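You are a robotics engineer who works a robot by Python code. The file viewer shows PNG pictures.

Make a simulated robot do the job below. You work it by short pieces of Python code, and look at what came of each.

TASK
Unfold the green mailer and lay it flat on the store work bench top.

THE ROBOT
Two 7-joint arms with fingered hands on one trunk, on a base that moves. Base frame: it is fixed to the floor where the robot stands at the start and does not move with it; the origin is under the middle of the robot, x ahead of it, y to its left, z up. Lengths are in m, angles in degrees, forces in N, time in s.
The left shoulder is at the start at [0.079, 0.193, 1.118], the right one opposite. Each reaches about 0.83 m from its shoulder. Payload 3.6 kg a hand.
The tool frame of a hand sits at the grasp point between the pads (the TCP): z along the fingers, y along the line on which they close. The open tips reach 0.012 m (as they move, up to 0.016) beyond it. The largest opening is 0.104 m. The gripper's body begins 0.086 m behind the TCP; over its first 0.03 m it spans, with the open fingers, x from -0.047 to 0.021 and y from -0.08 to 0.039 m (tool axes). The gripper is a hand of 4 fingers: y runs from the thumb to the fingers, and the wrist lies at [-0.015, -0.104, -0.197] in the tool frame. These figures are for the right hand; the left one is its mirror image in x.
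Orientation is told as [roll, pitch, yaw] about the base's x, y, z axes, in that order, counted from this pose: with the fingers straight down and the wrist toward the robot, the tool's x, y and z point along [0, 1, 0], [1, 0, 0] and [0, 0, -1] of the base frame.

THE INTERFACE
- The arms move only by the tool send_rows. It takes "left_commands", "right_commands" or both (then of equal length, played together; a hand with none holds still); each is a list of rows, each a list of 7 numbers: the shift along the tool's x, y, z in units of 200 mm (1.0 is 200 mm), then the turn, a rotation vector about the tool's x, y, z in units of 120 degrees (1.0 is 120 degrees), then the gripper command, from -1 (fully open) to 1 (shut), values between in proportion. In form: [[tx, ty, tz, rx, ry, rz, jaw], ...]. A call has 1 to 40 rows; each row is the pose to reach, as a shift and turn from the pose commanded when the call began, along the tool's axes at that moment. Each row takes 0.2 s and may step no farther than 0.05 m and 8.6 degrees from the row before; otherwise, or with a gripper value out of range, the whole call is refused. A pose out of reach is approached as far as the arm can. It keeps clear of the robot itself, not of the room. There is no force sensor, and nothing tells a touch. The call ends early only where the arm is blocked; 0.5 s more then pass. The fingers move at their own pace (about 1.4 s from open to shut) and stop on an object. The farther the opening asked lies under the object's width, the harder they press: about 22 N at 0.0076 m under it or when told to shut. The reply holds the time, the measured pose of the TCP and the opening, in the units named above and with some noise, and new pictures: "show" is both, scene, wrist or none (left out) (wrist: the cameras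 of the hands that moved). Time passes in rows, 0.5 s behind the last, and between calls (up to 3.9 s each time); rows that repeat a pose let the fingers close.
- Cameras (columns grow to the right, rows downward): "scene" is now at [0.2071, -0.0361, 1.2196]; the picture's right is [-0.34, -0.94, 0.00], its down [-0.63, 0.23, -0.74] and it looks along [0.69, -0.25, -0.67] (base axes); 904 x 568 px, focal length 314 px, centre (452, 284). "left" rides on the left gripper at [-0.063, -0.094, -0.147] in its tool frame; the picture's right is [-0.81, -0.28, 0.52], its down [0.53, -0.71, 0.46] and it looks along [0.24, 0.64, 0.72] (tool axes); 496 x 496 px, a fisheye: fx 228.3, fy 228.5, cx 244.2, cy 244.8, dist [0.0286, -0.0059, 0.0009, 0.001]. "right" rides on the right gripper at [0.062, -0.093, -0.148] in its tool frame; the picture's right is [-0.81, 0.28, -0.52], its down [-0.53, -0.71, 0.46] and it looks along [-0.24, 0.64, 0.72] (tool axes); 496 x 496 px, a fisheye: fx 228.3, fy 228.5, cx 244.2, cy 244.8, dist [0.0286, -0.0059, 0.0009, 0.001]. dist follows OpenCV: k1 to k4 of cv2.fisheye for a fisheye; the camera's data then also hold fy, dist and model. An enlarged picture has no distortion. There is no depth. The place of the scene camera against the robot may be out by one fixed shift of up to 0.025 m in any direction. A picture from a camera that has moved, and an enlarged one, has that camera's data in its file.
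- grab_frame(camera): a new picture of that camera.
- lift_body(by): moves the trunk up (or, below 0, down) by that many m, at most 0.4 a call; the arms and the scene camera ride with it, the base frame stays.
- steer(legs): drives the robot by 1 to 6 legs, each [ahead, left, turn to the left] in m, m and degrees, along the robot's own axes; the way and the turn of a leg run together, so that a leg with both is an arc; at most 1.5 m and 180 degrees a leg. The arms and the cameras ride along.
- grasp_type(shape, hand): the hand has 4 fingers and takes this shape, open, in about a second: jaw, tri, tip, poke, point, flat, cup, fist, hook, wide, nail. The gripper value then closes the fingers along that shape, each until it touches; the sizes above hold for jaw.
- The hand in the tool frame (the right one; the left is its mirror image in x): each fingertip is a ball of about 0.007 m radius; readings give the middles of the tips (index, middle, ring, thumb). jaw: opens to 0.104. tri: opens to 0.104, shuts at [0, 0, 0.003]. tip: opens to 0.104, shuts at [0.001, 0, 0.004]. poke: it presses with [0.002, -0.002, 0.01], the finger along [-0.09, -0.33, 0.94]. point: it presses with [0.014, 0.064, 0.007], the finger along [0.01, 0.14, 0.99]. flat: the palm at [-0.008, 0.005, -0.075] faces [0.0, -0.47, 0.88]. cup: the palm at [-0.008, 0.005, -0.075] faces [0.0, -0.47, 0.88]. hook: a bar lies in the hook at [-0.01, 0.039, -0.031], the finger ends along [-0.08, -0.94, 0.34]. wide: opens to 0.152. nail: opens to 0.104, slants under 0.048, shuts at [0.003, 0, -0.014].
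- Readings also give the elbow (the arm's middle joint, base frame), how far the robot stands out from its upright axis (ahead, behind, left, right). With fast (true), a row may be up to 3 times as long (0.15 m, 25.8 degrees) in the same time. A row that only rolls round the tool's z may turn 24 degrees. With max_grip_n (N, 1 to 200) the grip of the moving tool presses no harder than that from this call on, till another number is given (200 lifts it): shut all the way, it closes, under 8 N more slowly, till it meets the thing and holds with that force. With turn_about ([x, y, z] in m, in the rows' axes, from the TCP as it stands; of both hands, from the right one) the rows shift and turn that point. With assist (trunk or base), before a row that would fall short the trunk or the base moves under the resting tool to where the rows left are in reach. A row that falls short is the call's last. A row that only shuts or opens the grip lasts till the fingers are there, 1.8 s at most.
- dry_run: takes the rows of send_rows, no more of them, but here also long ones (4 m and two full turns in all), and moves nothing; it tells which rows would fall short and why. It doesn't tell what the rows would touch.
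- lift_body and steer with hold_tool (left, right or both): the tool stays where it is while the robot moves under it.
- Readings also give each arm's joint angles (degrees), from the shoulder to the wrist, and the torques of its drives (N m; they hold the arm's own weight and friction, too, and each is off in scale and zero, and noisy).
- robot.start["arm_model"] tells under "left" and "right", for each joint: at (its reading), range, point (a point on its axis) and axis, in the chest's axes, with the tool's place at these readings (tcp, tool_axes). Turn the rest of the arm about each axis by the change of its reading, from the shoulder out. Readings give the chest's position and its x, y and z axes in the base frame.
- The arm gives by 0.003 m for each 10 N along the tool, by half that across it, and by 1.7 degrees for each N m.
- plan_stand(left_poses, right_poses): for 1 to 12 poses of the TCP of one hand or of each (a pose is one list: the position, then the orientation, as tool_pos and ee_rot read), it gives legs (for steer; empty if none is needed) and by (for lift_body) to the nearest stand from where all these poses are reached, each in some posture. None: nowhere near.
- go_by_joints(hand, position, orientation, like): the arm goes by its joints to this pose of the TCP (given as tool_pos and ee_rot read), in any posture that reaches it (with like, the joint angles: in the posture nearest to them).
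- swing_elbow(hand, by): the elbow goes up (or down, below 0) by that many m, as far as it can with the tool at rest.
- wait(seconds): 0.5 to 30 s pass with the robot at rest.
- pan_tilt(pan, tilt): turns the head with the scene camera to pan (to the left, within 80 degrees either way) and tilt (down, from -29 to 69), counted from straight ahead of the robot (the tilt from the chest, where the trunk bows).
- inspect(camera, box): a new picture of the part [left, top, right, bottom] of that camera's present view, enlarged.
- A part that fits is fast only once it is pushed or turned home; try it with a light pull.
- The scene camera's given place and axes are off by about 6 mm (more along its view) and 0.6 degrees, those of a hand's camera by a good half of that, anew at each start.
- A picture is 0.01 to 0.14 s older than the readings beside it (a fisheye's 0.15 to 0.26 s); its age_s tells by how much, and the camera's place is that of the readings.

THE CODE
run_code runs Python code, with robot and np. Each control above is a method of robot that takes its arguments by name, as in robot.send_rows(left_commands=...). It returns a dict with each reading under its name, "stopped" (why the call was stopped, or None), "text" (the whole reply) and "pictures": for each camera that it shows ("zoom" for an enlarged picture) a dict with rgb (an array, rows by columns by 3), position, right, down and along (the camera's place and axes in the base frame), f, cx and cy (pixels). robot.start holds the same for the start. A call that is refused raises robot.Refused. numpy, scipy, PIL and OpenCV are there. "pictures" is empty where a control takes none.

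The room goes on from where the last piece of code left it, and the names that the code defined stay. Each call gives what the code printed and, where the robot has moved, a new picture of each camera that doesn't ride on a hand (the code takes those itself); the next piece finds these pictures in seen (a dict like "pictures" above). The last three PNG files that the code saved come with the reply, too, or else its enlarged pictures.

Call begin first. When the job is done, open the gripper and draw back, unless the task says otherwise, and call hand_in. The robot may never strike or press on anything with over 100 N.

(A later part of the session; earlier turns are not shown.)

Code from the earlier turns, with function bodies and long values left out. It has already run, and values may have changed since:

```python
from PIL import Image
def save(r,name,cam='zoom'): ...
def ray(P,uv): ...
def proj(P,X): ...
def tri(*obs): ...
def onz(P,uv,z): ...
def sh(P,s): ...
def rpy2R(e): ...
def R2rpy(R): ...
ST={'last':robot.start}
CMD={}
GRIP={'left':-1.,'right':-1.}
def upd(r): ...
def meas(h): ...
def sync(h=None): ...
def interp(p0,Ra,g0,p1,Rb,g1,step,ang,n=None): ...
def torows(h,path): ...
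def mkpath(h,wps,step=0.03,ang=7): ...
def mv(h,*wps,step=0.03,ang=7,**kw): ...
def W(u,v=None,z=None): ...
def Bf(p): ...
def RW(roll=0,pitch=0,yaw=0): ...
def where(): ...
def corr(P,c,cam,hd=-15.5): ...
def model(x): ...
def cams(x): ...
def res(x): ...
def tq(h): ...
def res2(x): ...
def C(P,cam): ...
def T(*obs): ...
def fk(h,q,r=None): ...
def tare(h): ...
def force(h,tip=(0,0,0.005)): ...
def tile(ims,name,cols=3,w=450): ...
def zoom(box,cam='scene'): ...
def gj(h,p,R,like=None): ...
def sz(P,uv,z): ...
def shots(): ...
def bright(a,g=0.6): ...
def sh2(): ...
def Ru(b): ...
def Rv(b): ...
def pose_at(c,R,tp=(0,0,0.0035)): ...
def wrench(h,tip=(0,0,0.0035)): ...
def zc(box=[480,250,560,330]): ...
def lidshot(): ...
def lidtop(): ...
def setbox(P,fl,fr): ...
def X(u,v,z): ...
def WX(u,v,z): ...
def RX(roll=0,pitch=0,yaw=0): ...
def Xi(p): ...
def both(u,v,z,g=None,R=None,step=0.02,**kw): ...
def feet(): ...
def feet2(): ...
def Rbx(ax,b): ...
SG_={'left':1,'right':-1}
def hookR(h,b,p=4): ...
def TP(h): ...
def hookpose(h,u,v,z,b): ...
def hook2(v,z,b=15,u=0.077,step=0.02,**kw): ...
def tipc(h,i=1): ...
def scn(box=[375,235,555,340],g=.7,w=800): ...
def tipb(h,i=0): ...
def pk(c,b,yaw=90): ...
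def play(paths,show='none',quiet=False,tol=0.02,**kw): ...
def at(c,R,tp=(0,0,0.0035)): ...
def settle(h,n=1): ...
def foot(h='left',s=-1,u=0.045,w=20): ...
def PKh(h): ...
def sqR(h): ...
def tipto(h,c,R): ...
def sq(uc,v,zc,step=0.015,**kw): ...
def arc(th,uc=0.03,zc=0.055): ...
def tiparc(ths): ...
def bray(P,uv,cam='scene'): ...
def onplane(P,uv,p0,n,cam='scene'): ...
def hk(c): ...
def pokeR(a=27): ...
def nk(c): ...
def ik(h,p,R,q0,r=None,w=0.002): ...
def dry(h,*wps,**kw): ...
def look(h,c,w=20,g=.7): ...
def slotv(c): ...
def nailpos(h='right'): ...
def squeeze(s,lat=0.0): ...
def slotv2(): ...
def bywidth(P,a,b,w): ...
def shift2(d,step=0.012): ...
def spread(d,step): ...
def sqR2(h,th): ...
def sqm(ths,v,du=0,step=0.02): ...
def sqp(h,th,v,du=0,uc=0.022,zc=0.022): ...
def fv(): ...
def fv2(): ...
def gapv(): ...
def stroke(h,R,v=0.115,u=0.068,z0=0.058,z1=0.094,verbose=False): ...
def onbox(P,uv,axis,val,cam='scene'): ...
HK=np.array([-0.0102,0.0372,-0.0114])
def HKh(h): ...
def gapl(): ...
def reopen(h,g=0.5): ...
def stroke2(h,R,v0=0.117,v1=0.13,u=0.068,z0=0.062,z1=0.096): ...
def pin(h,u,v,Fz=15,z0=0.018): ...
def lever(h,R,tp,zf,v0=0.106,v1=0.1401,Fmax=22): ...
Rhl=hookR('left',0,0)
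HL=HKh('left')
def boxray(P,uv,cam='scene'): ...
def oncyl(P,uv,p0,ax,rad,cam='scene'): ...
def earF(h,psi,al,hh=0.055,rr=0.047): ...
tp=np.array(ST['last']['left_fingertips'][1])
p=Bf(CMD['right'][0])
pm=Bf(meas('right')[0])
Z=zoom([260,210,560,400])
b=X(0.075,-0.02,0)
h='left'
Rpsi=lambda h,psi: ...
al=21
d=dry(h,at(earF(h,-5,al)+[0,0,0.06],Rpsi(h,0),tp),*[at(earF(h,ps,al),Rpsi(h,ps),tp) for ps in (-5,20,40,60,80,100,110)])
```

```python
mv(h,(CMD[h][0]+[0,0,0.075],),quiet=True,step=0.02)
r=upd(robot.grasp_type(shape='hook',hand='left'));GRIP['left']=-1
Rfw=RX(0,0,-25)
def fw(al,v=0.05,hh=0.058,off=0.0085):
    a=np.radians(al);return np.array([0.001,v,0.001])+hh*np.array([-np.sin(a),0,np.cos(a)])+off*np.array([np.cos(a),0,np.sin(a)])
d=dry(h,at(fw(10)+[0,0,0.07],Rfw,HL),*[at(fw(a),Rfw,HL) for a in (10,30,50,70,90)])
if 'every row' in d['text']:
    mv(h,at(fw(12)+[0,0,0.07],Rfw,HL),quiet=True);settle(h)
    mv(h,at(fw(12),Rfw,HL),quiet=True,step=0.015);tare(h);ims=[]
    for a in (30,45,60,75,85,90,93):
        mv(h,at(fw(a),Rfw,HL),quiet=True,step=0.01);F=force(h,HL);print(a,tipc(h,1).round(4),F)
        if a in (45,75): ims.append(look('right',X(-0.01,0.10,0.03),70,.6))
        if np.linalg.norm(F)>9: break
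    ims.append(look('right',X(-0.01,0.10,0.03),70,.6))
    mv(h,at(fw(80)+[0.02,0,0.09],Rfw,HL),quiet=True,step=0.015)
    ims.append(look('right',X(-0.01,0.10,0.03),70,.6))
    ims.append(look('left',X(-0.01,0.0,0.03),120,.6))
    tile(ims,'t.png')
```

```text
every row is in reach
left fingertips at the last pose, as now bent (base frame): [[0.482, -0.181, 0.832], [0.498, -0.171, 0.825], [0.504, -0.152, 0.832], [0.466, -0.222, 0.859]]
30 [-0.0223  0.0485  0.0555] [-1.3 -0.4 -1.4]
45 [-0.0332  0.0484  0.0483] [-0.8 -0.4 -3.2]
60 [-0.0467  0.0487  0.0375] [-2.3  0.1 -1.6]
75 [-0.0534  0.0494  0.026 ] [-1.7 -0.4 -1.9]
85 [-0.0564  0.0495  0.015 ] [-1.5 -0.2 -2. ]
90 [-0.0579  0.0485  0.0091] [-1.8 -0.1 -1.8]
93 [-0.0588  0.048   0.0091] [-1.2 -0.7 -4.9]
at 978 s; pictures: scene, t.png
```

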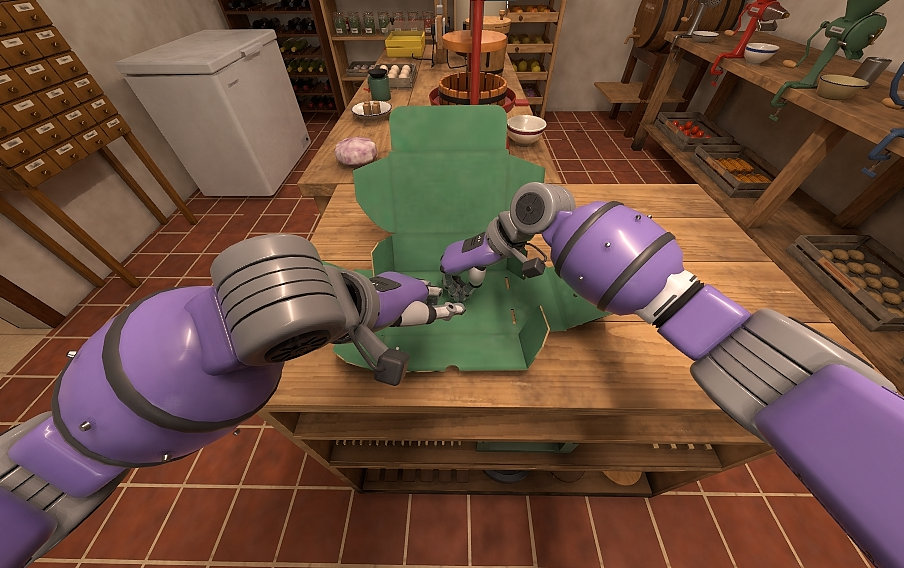

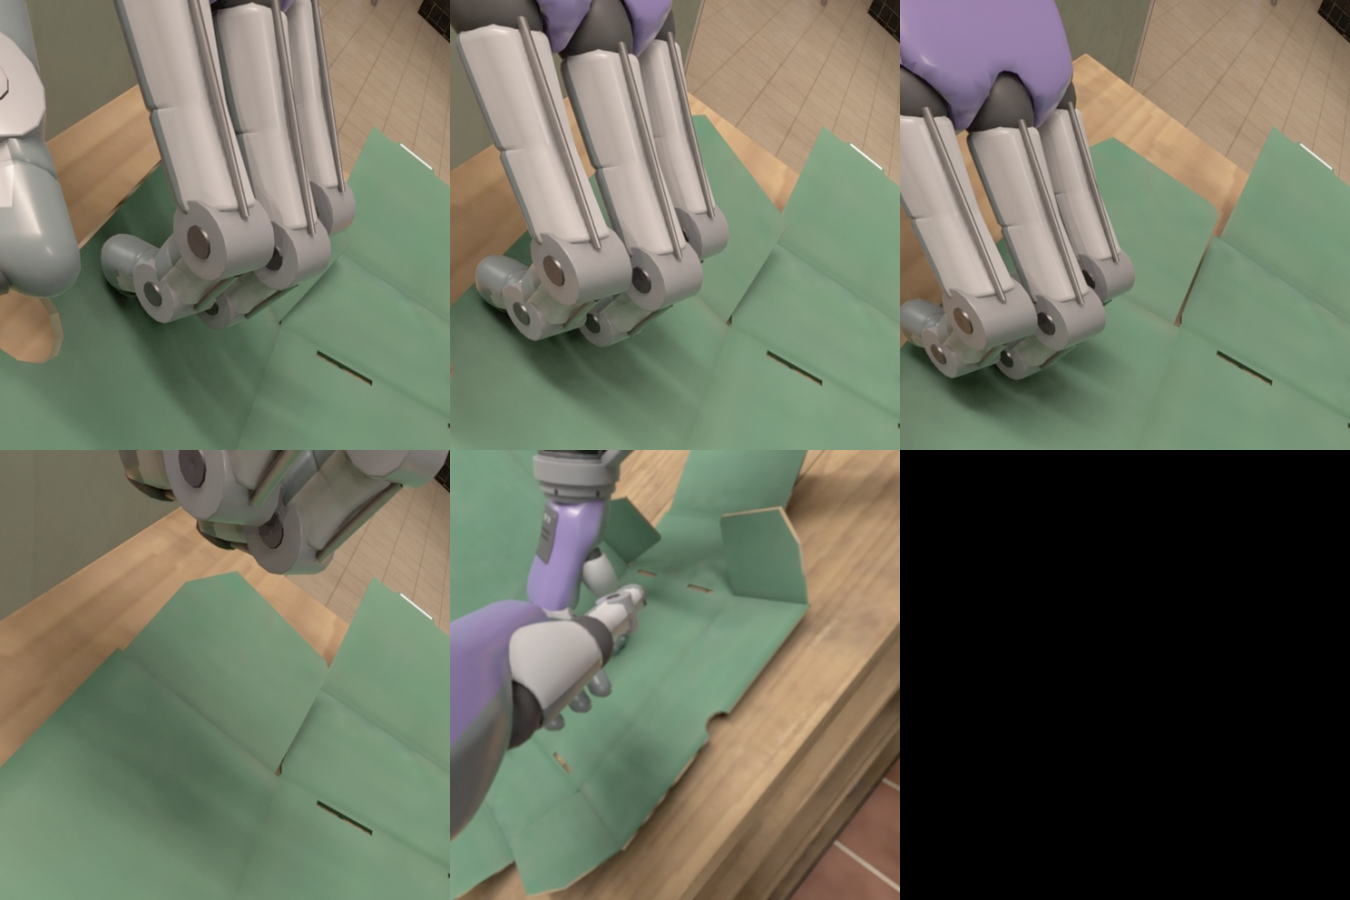

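```python
Re=RX(0,0,-70)
def earpress(h,u,R,psis=(40,55,70,80,87,91),z0=0.0):
    s=SG_[h];H=HKh(h)
    def pt(ps):
        p=np.radians(ps);return np.array([u,s*(0.115+0.05*np.sin(p)-0.0085*np.cos(p)),0.001+0.05*np.cos(p)+0.0085*np.sin(p)+z0*(1-min(ps,90)/90)])
    mv(h,at(pt(psis[0])+[0,0,0.06],R,H),quiet=True);settle(h)
    mv(h,at(pt(psis[0]),R,H),quiet=True,step=0.015);tare(h)
    for ps in psis[1:]:
        mv(h,at(pt(ps),R,H),quiet=True,step=0.01);F=force(h,H);print(ps,tipc(h,1).round(4),F)
        if np.linalg.norm(F)>9: break
earpress('left',-0.045,Re,(35,55,70,80,88,94),0.008)
ims=[look('right',X(-0.02,0.14,0.01),50,.6)]
upd(robot.wait(seconds=2))
mv(h,(CMD[h][0]+[0,0,0.05],),at((0.0,0.24,0.14),Rhl,HL),quiet=True,step=0.02)
ims+=[look('right',X(-0.02,0.14,0.01),50,.6)]
tile(ims,'t.png',2,600)
Z=zoom([270,220,570,410]);Image.fromarray(bright(Z['rgb'],.7)).save('z.png')
```

```text
55 [-0.0471  0.1539  0.0391] [-0.9  1.1  1.1]
70 [-0.0472  0.162   0.0276] [-0.8  0.3 -0. ]
80 [-0.0462  0.1628  0.0175] [-1.1  1.6  0.5]
88 [-0.0458  0.1655  0.0107] [-0.9  1.  -0.7]
94 [-0.0445  0.1653  0.009 ] [ 0.2  1.7 -5. ]
at 990 s; pictures: scene, t.png, z.png
```

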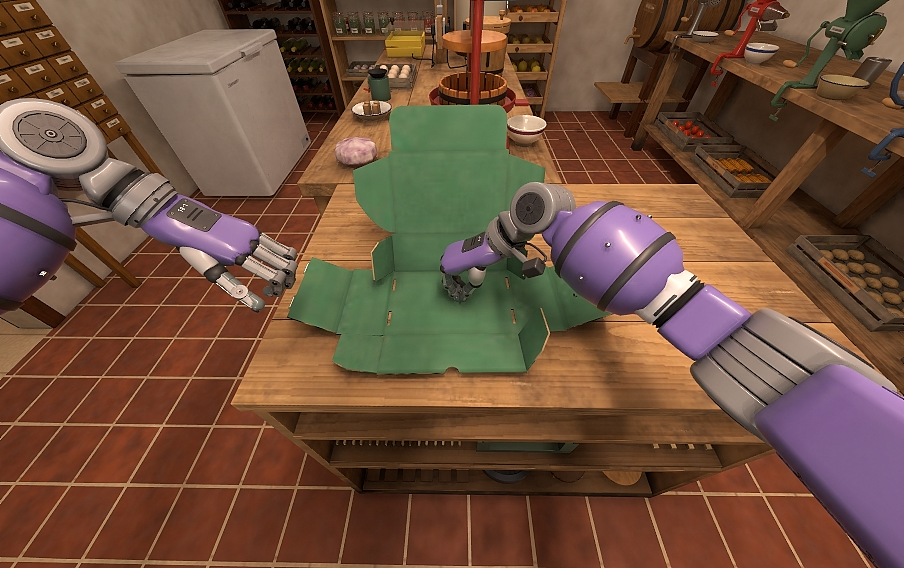

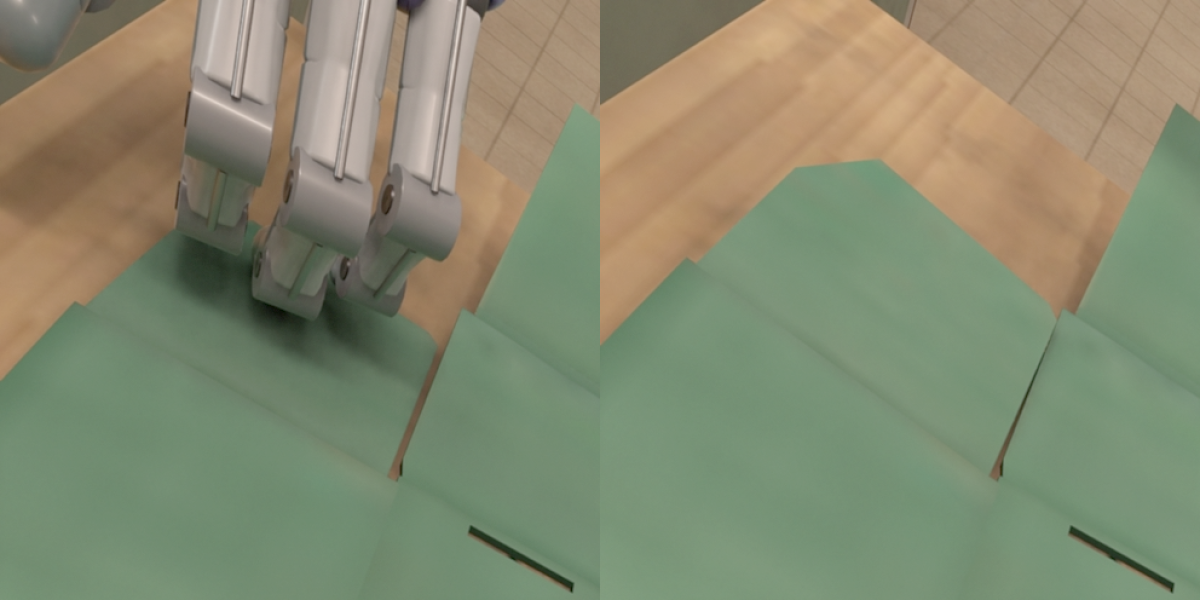

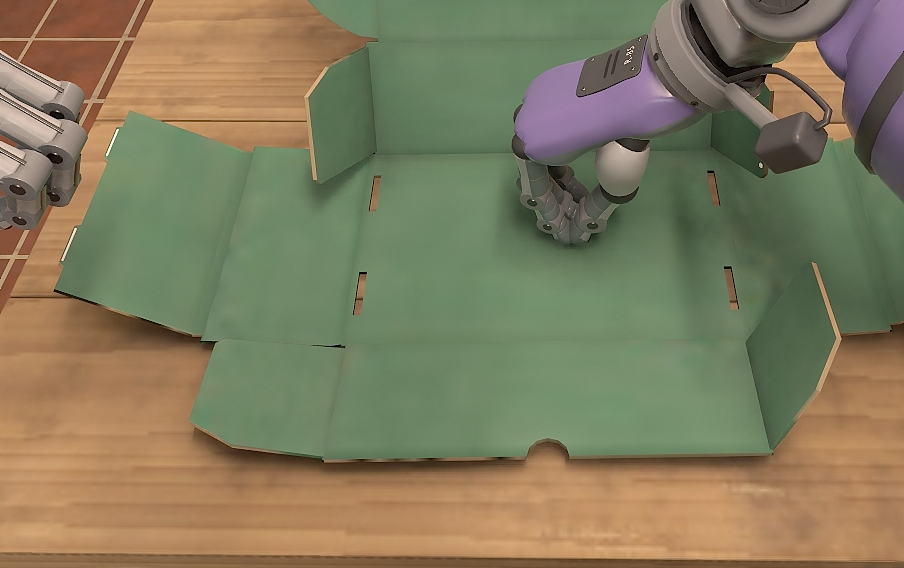

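```python
r=upd(robot.grasp_type(shape='jaw',hand='left'));GRIP['left']=-1
mv(h,(None,None,0.7),quiet=True);upd(robot.wait(seconds=0.5));tp=np.array(ST['last']['left_fingertips'][1]);print(tp)
Rbw=RX(0,-25,-28)
def bw(al,v=0.055,hh=0.062,off=0.0085):
    a=np.radians(al);return np.array([0.155,v,0.001])+hh*np.array([np.sin(a),0,np.cos(a)])+off*np.array([-np.cos(a),0,np.sin(a)])
print('back',oncyl(Z,(378,40),(0.155,0,0.001),(0,1,0),0.08))
d=dry(h,at((0.08,0.09,0.13),Rbw,tp),at((0.12,0.055,0.07),Rbw,tp),*[at(bw(a),Rbw,tp) for a in (10,30,50,70,90)])
if 'every row' in d['text']:
    mv(h,at((0.08,0.09,0.13),Rbw,tp),at((0.13,0.055,0.072),Rbw,tp),quiet=True);settle(h)
    tare(h);ims=[]
    for a in (15,30,45):
        mv(h,at(bw(a),Rbw,tp),quiet=True,step=0.008);F=force(h,tp);print(a,tipc(h,1).round(4),F)
        if np.linalg.norm(F)>9: break
```

```text
[0.0118 0.015  0.0039]
back [array([0.1899, 0.1078, 0.073 ]), array([0.2174, 0.1139, 0.051 ])]
every row is in reach
left fingertips at the last pose, as now bent (base frame): [[0.748, -0.247, 0.829], [0.759, -0.235, 0.829], [0.769, -0.222, 0.833], [0.731, -0.224, 0.817]]
15 [0.1621 0.0555 0.062 ] [-1.7  0.4  1.2]
30 [0.1765 0.0543 0.0573] [-2.4  1.5  1.7]
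45 [0.1913 0.0562 0.05  ] [-1.2  0.7  1.2]
at 1001 s; pictures: scene
```

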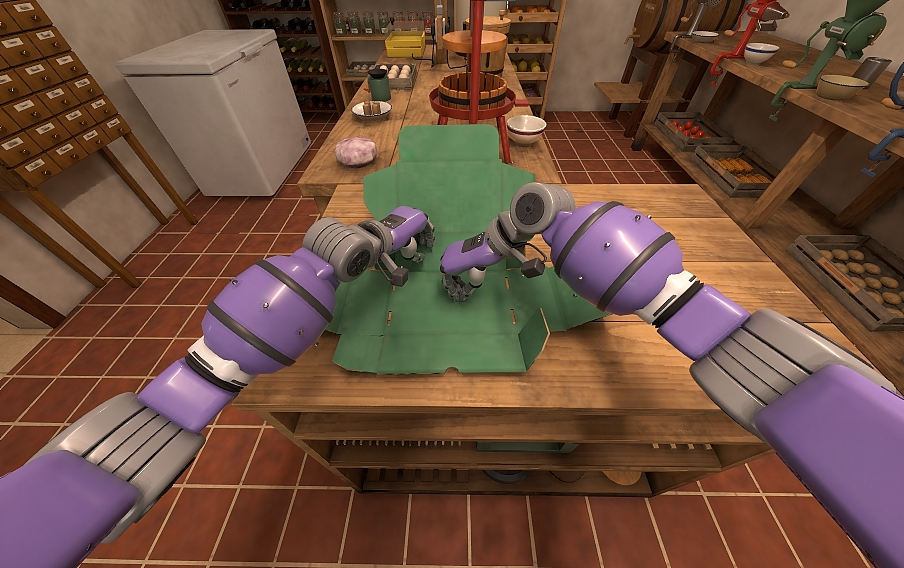

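```python
seq=[(60,-18),(72,-10),(82,-3),(88,0),(92,0)]
d=dry(h,*[at(bw(a),RX(0,p,-28),tp) for a,p in seq])
if 'every row' in d['text']:
    for a,p in seq:
        mv(h,at(bw(a),RX(0,p,-28),tp),quiet=True,step=0.006,ang=3);print(a,tipc(h,1).round(4),force(h,tp))
    mv(h,(CMD[h][0]+[0,0,0.11],),quiet=True,step=0.02)
    mv(h,at((0.08,0.22,0.15),RX(0,0,-60),tp),quiet=True)
Z=zoom([270,170,600,390]);Image.fromarray(bright(Z['rgb'],.7)).save('z.png')
```

```text
every row is in reach
left fingertips at the last pose, as now bent (base frame): [[0.748, -0.247, 0.827], [0.759, -0.234, 0.827], [0.771, -0.222, 0.831], [0.73, -0.221, 0.828]]
60 [0.2032 0.0564 0.0381] [-1.5 -0.1  0.6]
72 [0.2085 0.0561 0.0251] [-3.   0.5  2.4]
82 [0.2151 0.0569 0.0165] [-4.4  0.8  4.3]
88 [0.2167 0.0553 0.0111] [-3.5  1.   2.7]
92 [0.2185 0.0545 0.0104] [-1.6  0.  -4.8]
at 1009 s; pictures: scene, z.png
```

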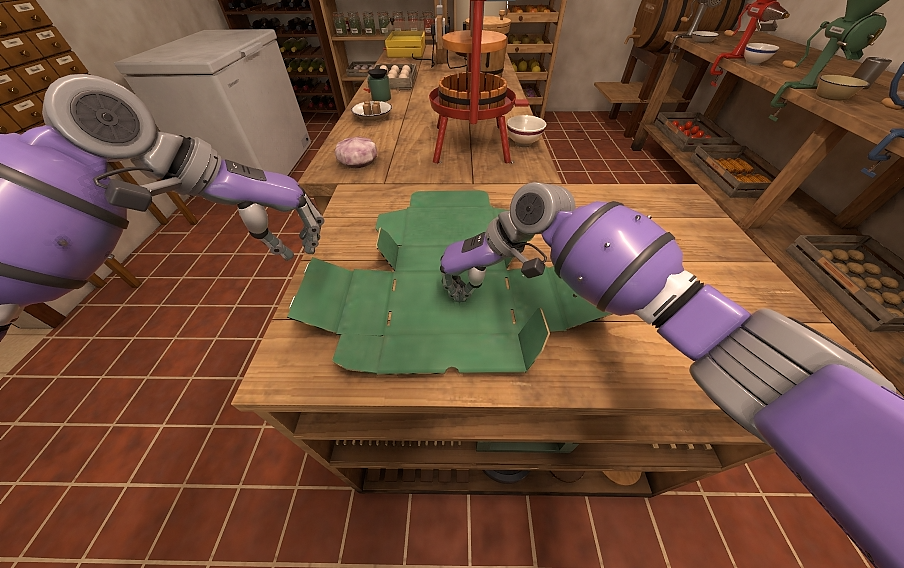

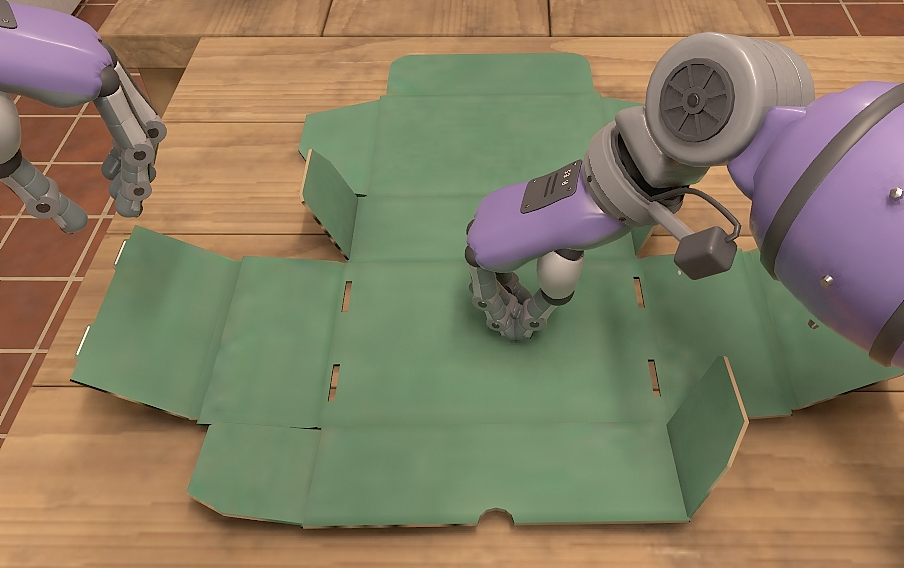

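```python
r=upd(robot.grasp_type(shape='hook',hand='left'));GRIP['left']=-1
Re=RX(0,0,-60)
d=dry(h,at((0.195,0.10,0.12),Re,HL),at((0.195,0.10,0.055),Re,HL),at((0.195,0.165,0.008),Re,HL))
if 'every row' in d['text']:
    earpress('left',0.195,Re,(0,20,38,55,70,80,88,94),0.003)
    upd(robot.wait(seconds=1))
    mv(h,(CMD[h][0]+[0,0,0.06],),at((0.10,0.16,0.12),RX(0,0,-80),HL),quiet=True,step=0.02)
```

```text
every row is in reach
left fingertips at the last pose, as now bent (base frame): [[0.749, -0.123, 0.832], [0.768, -0.122, 0.826], [0.784, -0.115, 0.83], [0.713, -0.148, 0.859]]
20 [0.1945 0.1253 0.0495] [-0.6  0.4  0.8]
38 [0.1956 0.1413 0.045 ] [ 0.5 -0.4 -0.4]
55 [0.195  0.1531 0.0366] [ 0.5 -0.3 -0.5]
70 [0.1955 0.1611 0.0244] [ 0.1 -0.6 -0.7]
80 [0.1922 0.1637 0.0167] [ 0.4 -0.9 -0.7]
88 [0.1958 0.1668 0.0077] [ 0.5 -0.5 -2.2]
94 [0.1951 0.1674 0.0097] [ 1.4 -0.4 -9.6]
at 1023 s; pictures: scene
```

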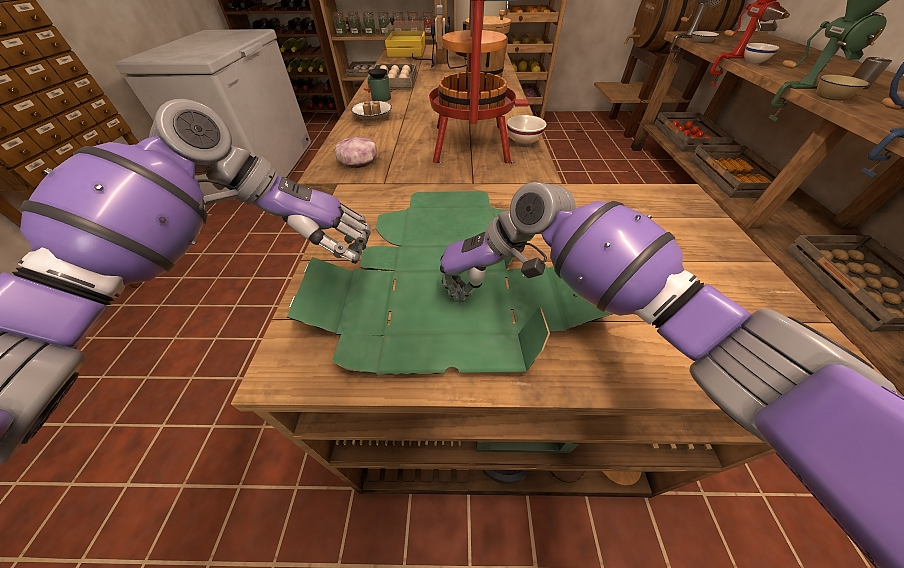

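```python
p=Bf(CMD['right'][0])
mv('right',(W(p[0],p[1],0.025),),quiet=True,step=0.01,tol=0.04)
mv('right',(W(p[0],p[1]-0.02,0.14),),quiet=True,step=0.03)
mv('right',(W(p[0],p[1]-0.12,0.15),None),quiet=True,step=0.03)
mv('right',(None,None,-1),quiet=True)
r=upd(robot.grasp_type(shape='hook',hand='right'));GRIP['right']=-1
r=upd(robot.grasp_type(shape='jaw',hand='left'));GRIP['left']=-1
mv('left',(None,None,0.8),quiet=True)
Rpl=RX(0,0,-75)
b=X(0.08,0.035,0);mv('left',(W(b[0],b[1],0.10),Rpl),(W(b[0],b[1],0.03),Rpl),quiet=True);settle('left');pin('left',b[0],b[1],10)
print(ST['last']['right_fingertips'],ST['last']['right_joint angles'])
for yaw in (65,75,85):
    Re=RX(0,0,yaw);print(yaw)
    dry('right',at((0.195,-0.10,0.12),Re,HK),at((0.195,-0.10,0.055),Re,HK),at((0.195,-0.165,0.008),Re,HK),at((0.1,-0.165,0.1),Re,HK),at((-0.04,-0.10,0.06),Re,HK),at((-0.04,-0.165,0.008),Re,HK))
Z=zoom([400,170,660,390]);Image.fromarray(bright(Z['rgb'],.7)).save('z.png')
```

```text
pin left 0.006 [0.0993 0.0108 0.0155] [  2.7  -3.  -16. ]
[[0.0076, 0.0326, -0.0158], [-0.01, 0.037, -0.0106], [-0.0293, 0.0309, -0.0154], [0.0492, 0.0497, -0.041]] [88.7, 38.4, -46.4, 81.7, -90.1, 83.7, 136.2]
65
every row is in reach
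right fingertips at the last pose, as now bent (base frame): [[0.438, -0.372, 0.833], [0.454, -0.38, 0.828], [0.465, -0.397, 0.832], [0.417, -0.333, 0.858]]
75
right hand would fall short: row 5, 6 (row 5: the arm is stretched; short by 0.025 m and 0.0 degrees; another posture of the arm reaches the last pose; with assist the robot looks for a place from which the rows are in reach)
right fingertips at the last pose, as now bent (base frame): [[0.436, -0.375, 0.833], [0.454, -0.38, 0.828], [0.467, -0.395, 0.832], [0.409, -0.34, 0.858]]
85
right hand would fall short: row 2, 3, 4, 5, 6, 7 (row 2: the arm is stretched; short by 0.013 m and 1.0 degrees; another posture of the arm reaches the last pose; with assist the robot looks for a place from which the rows are in reach)
right fingertips at the last pose, as now bent (base frame): [[0.436, -0.378, 0.833], [0.454, -0.38, 0.828], [0.47, -0.393, 0.832], [0.403, -0.349, 0.858]]
at 1042 s; pictures: scene, z.png
```

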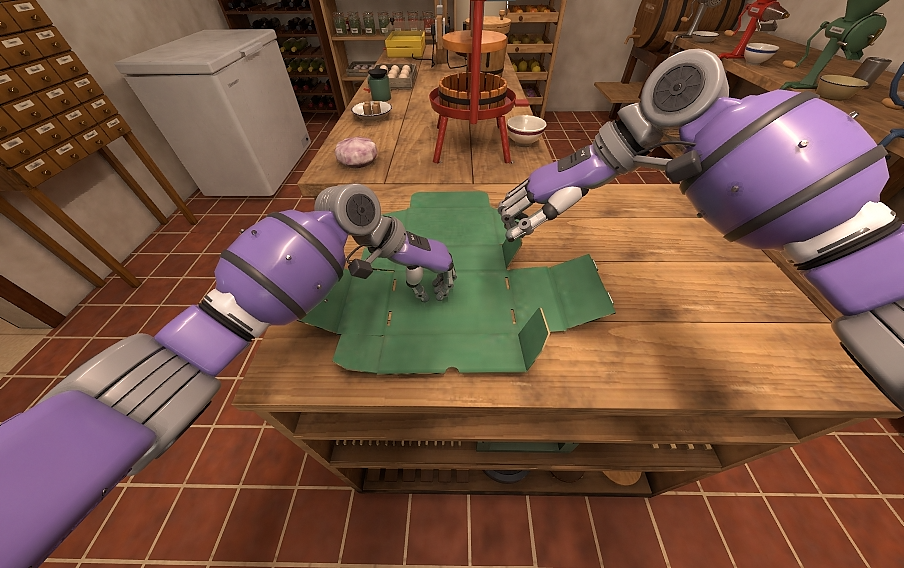

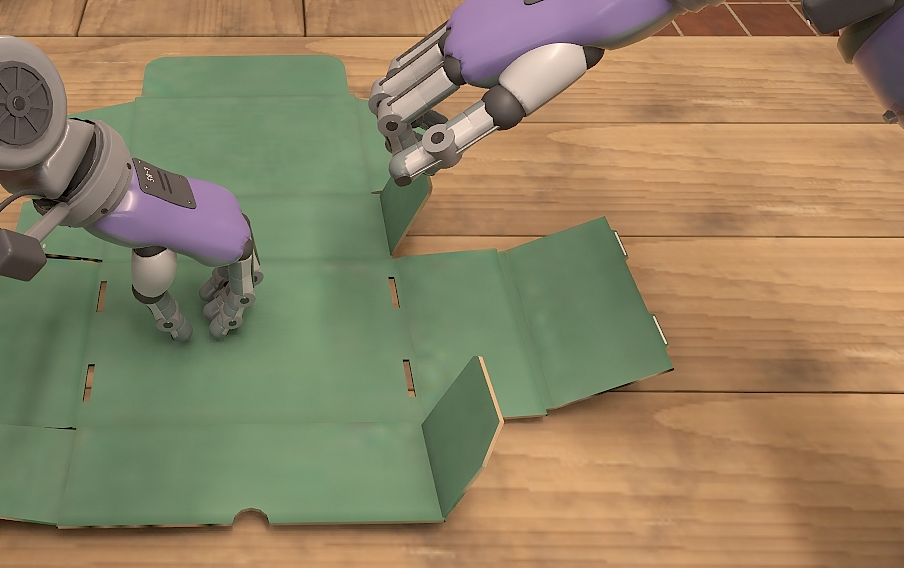

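```python
h='right';Re=RX(0,0,65)
earpress('right',0.195,Re,(-12,10,25,40,55,70,80,88,93),0.003)
upd(robot.wait(seconds=1))
mv(h,(CMD[h][0]+[0,0,0.06],),at((0.10,-0.14,0.125),Re,HK),at((-0.035,-0.10,0.125),Re,HK),quiet=True,step=0.025)
earpress('right',-0.038,Re,(-12,10,25,40,55,70,80,88,93),0.008)
upd(robot.wait(seconds=1))
mv(h,(CMD[h][0]+[0,0,0.06],),at((0.0,-0.30,0.16),RX(0,0,75),HK),quiet=True,step=0.025)
Z=zoom([270,170,640,400]);Image.fromarray(bright(Z['rgb'],.7)).save('z.png')
```

```text
10 [ 0.1968 -0.1152  0.0549] [-0.8 -0.8  0.1]
25 [ 0.1945 -0.1255  0.052 ] [-0.8 -0.3 -0.1]
40 [ 0.1964 -0.1385  0.0471] [-0.9 -0.4 -0.4]
55 [ 0.1969 -0.1492  0.0391] [-0.8 -0.3 -0.5]
70 [ 0.195  -0.1578  0.0283] [-0.9 -0.2 -0.3]
80 [ 0.1954 -0.1589  0.0197] [-0.9 -0.2 -1. ]
88 [ 0.1963 -0.163   0.0109] [-0.8 -0.3 -0.6]
93 [ 0.1956 -0.1618  0.0111] [-0.2 -0.4 -3.1]
10 [-0.0396 -0.1141  0.057 ] [-0.9 -1.1  1.3]
25 [-0.039  -0.1281  0.0522] [-0.7 -1.   1.1]
40 [-0.0384 -0.1401  0.047 ] [-0.9 -1.4  0.9]
55 [-0.0375 -0.1488  0.0373] [-1.  -1.5  1.5]
70 [-0.0377 -0.1583  0.0258] [-0.7 -1.5  0.8]
80 [-0.0372 -0.1599  0.0171] [-1.  -1.3  1.5]
88 [-0.0397 -0.1629  0.0096] [-0.8 -1.9 -0. ]
93 [-0.0367 -0.1637  0.0102] [-1.5 -3.5 -1.9]
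at 1067 s; pictures: scene, z.png
```

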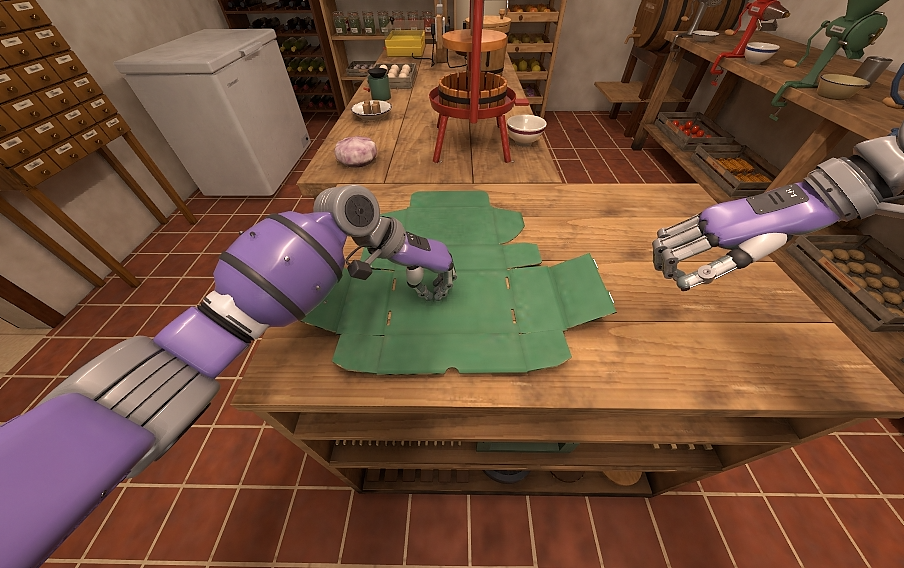

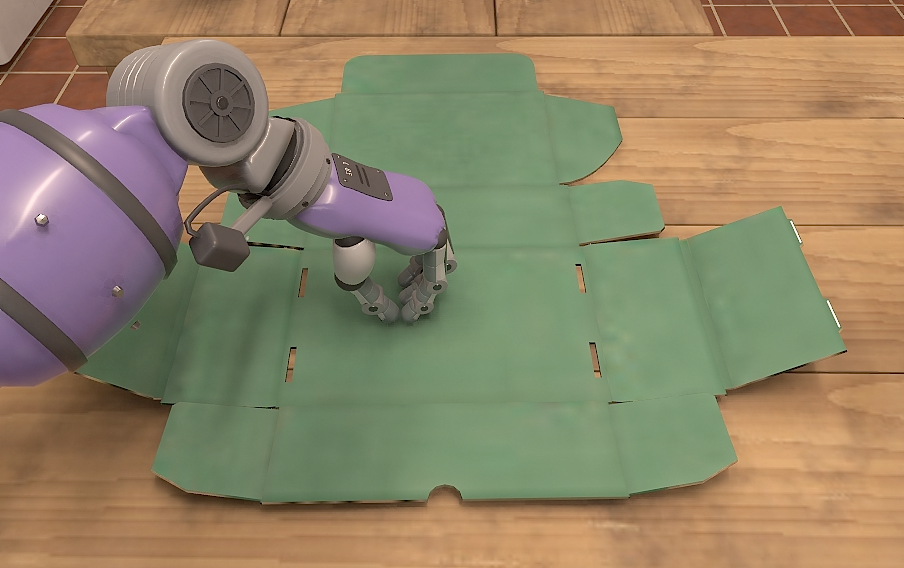

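```python
p=Bf(CMD['left'][0])
mv('left',(W(p[0],p[1],0.03),),(W(p[0],p[1],0.13),),quiet=True,step=0.02,tol=0.04)
mv('left',(W(0.02,0.36,0.15),RX(0,0,-75),-0.5),quiet=True)
Z=zoom([270,170,640,400]);Image.fromarray(bright(Z['rgb'],.7)).save('z.png')
PL=robot.grab_frame(camera='left')['pictures']['left'];PR=robot.grab_frame(camera='right')['pictures']['right']
tile([bright(PL['rgb'],.7),bright(PR['rgb'],.7)],'t.png',2,700)
```

```text
at 1072 s; pictures: scene, z.png, t.png
```

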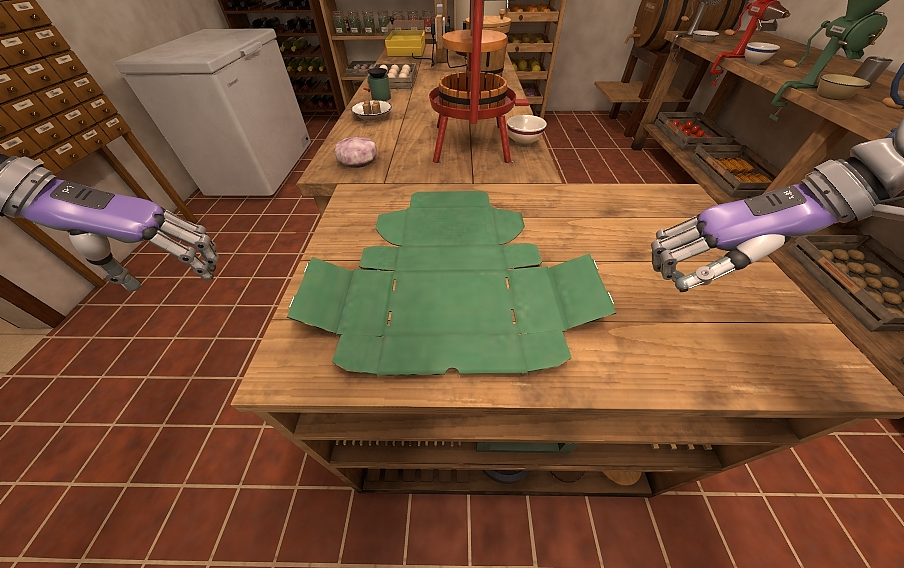

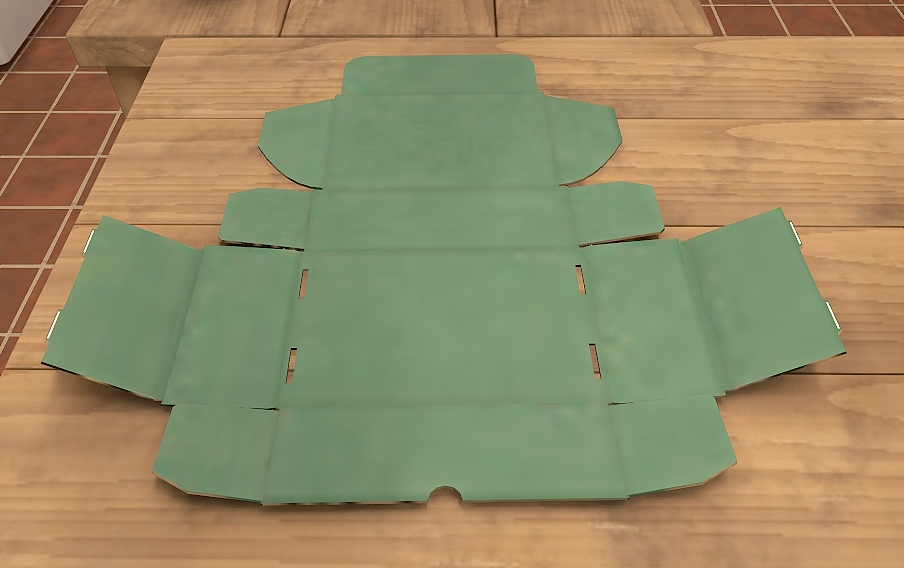

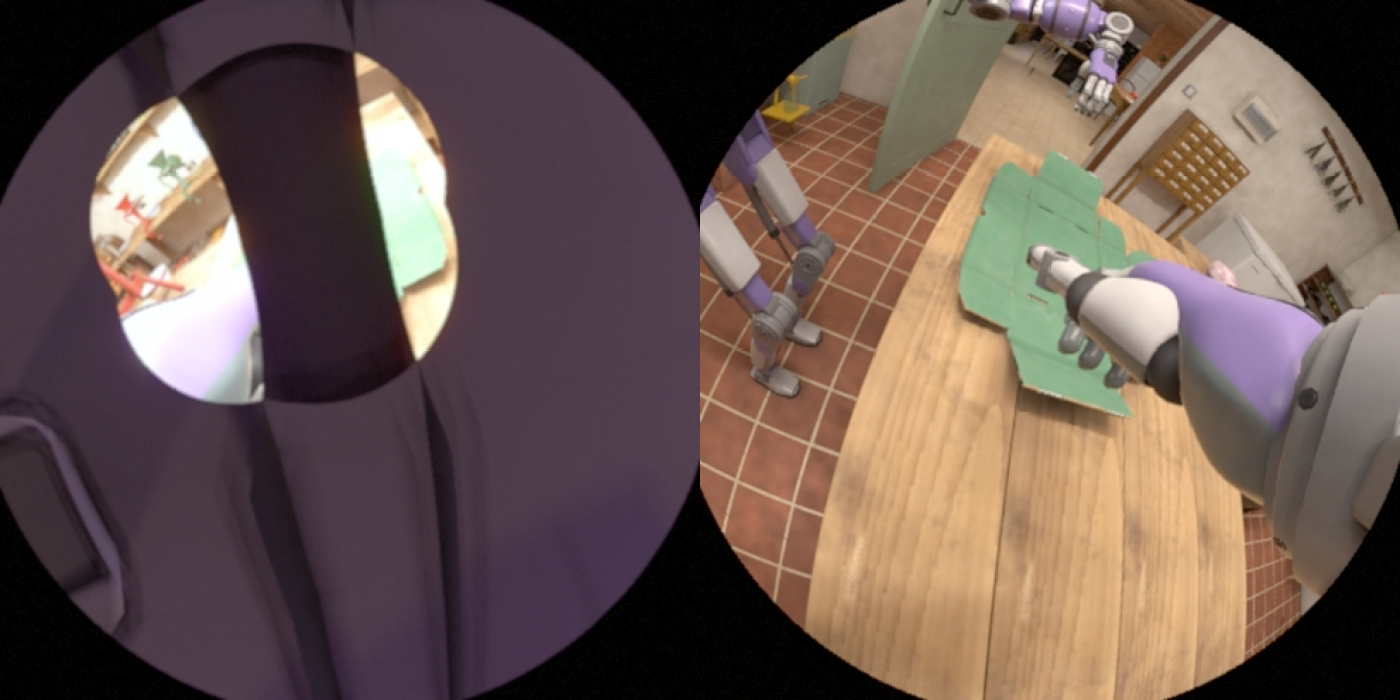

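```python
print('floor front',onbox(Z,(279,408),2,0.002),onbox(Z,(610,403),2,0.002),'back',onbox(Z,(304,250),2,0.002),onbox(Z,(580,247),2,0.002))
for n,uv,u in [('L tip f',(42,363),0.0045),('L A f',(162,402),0.0),('L B f',(156,399),0.0045),('L tip b',(103,215),0.1515),('L A b',(205,246),0.156),('R tip f',(846,351),0.0045),('R A f',(725,394),0.0),('R B f',(731,388),0.0045),('R tip b',(780,207),0.1515),('R A b',(679,239),0.156)]:
    print(n,onbox(Z,uv,0,u))
print('front',oncyl(Z,(262,501),(0.001,0,0.002),(0,1,0),0.078),oncyl(Z,(628,495),(0.001,0,0.002),(0,1,0),0.078))
print('back ears',onbox(Z,(220,239),0,0.161),onbox(Z,(664,229),0,0.161))
print('far end',sz(Z,(360,57),0.002),sz(Z,(520,55),0.002),'bench far',sz(Z,(440,38),0),'bench left',sz(Z,(3,370),0),sz(Z,(165,38),0))
where();print(ST['last']['left_joint angles'])
```

```text
floor front [0.0011 0.1163 0.002 ] [ 0.0012 -0.1174  0.002 ] back [0.157  0.1158 0.002 ] [ 0.156  -0.1165  0.002 ]
L tip f [0.0045 0.2635 0.0546]
L A f [-0.      0.1953  0.0134]
L B f [0.0045 0.2013 0.0105]
L tip b [0.1515 0.267  0.0501]
L A b [0.156  0.1971 0.0094]
R tip f [ 0.0045 -0.2654  0.055 ]
R A f [ 0.     -0.1955  0.0131]
R B f [ 0.0045 -0.2007  0.0137]
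R tip b [ 0.1515 -0.2689  0.0486]
R A b [ 0.156  -0.1982  0.0098]
front [array([-0.0758,  0.1145,  0.0156]), array([-0.035 ,  0.1357, -0.0672])] [array([-0.0757, -0.1144,  0.016 ]), array([-0.0345, -0.1359, -0.0675])]
back ears [0.161  0.1849 0.0124] [ 0.161  -0.1853  0.0168]
far end [0.4709 0.0706 0.002 ] [ 0.4751 -0.1055  0.002 ] bench far [ 0.5138 -0.0168  0.    ] bench left [0.0504 0.299  0.    ] [0.5138 0.298  0.    ]
left [0.0179 0.3642 0.1481] [  0.1  -0.5 -73.7] elbow [-0.276   0.4302  0.2666]
right [ 0.0083 -0.3572  0.1453] [ 0.4  0.  76.5] elbow [-0.2802 -0.5017  0.296 ]
[72.1, 59.6, -22.9, 76.0, 98.3, -96.5, -67.7]
at 1072 s; pictures: none, as the robot has not moved
```

```python
print('right edge',sz(seen['scene'],(705,184),0),sz(seen['scene'],(900,386),0))
h='left'
Rq=RX(0,0,-60)
mv(h,(WX(0.08,0.25,0.13),Rq,0.7),quiet=True);settle(h)
mv(h,(WX(0.08,0.25,0.03),Rq),quiet=True,step=0.012)
b=X(0.08,0.25,0);pin(h,b[0],b[1],14)
upd(robot.wait(seconds=30))
mv(h,(WX(0.08,0.25,0.13),Rq),quiet=True,step=0.012,tol=0.04)
mv(h,(WX(0.02,0.33,0.13),Rq),quiet=True)
Z=zoom([270,170,640,400]);Image.fromarray(bright(Z['rgb'],.7)).save('z.png')
```

```text
right edge [ 0.5154 -0.7195  0.    ] [-0.0645 -0.7097  0.    ]
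pin left 0.006 [0.092  0.223  0.0147] [  2.4  -2.2 -16.5]
at 1113 s; pictures: scene, z.png
```

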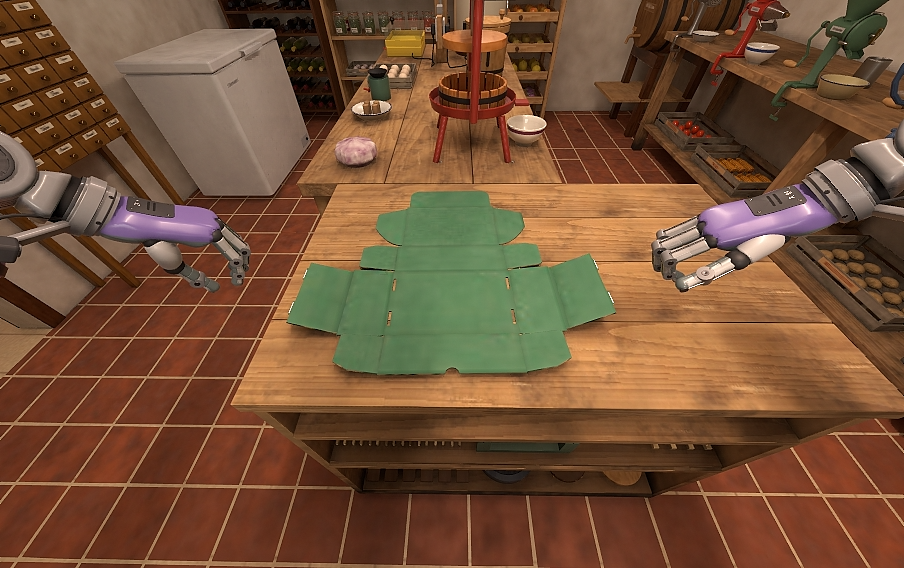

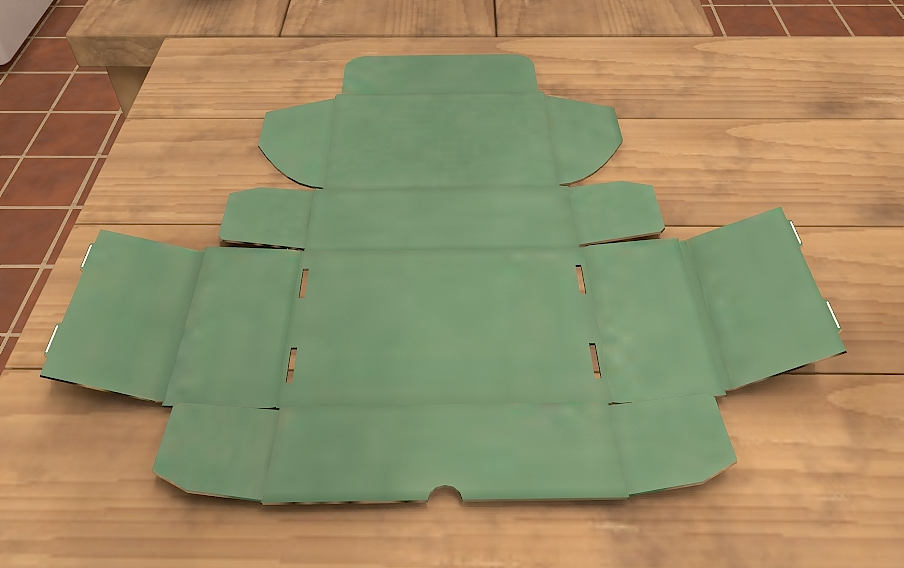

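```python
print('L tip f',onbox(Z,(41,376),0,0.0045),'A',onbox(Z,(163,404),0,0.0))
r=upd(robot.grasp_type(shape='jaw',hand='right'));GRIP['right']=-1
RQ={'left':RX(0,0,-60),'right':RX(0,0,66)}
def hold2(pts,secs,Fz=9,zs=0.11):
    play({h:mkpath(h,[(WX(pts[h][0],pts[h][1],zs),RQ[h],0.7)]) for h in pts},quiet=True)
    for h in pts: settle(h)
    play({h:mkpath(h,[(WX(pts[h][0],pts[h][1],0.024),)],0.012) for h in pts},quiet=True)
    for h in pts:
        b=X(pts[h][0],pts[h][1],0);pin(h,b[0],b[1],Fz)
    while secs>0: upd(robot.wait(seconds=min(30,secs)));secs-=30
    play({h:mkpath(h,[(WX(pts[h][0],pts[h][1],zs),)],0.012) for h in pts},quiet=True)
def park():
    play({'left':mkpath('left',[(WX(0.02,0.33,0.13),RQ['left'])]),'right':mkpath('right',[(WX(0.02,-0.33,0.13),RQ['right'])])},quiet=True)
hold2({'left':(0.08,0.25),'right':(0.08,-0.25)},120)
park()
Z=zoom([270,170,640,400]);Image.fromarray(bright(Z['rgb'],.7)).save('z.png')
```

```text
L tip f [0.0045 0.2699 0.0398] A [0.     0.1952 0.0107]
pin left 0.009 [0.0934 0.2242 0.0147] [  1.9  -0.8 -11. ]
pin right 0.006 [ 0.1076 -0.2759  0.0145] [  2.1   1.  -11.1]
at 1248 s; pictures: scene, z.png
```

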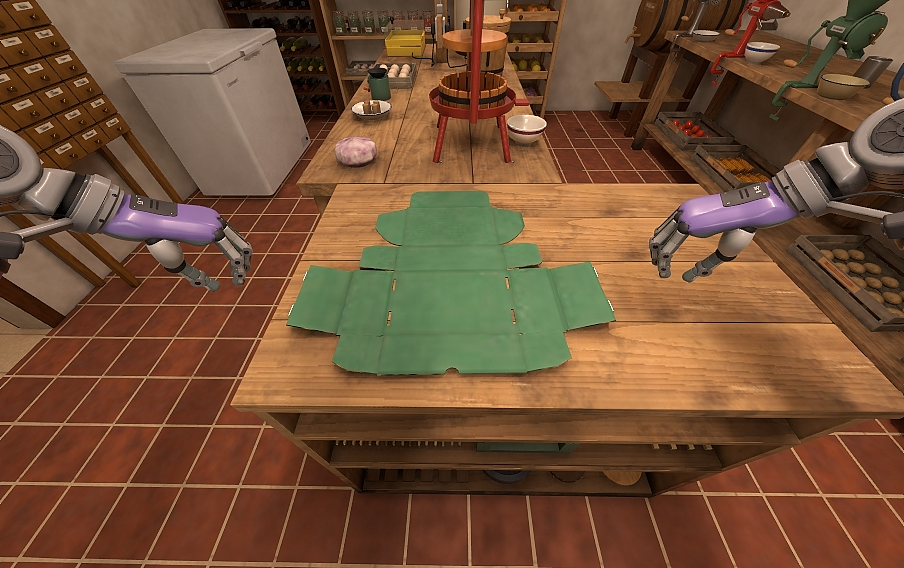

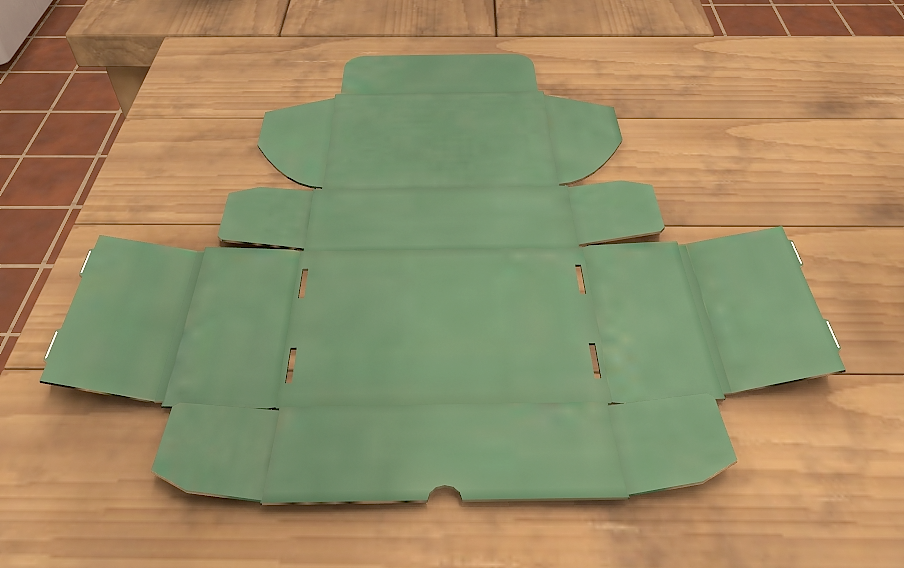

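```python
print('L tip f',onbox(Z,(41,382),0,0.0045),'R',onbox(Z,(844,370),0,0.0045),'A',onbox(Z,(163,405),0,0.0),onbox(Z,(723,398),0,0.0))
Z0=Z
upd(robot.wait(seconds=30));upd(robot.wait(seconds=30))
Z=zoom([270,170,640,400])
Image.fromarray(np.vstack([bright(Z0['rgb'][200:520],.7),bright(Z['rgb'][200:520],.7)])).save('z.png')
```

```text
L tip f [0.0045 0.2724 0.0331] R [ 0.0045 -0.272   0.0335] A [-0.      0.1954  0.0097] [-0.     -0.1953  0.0082]
at 1308 s; pictures: scene, z.png
```

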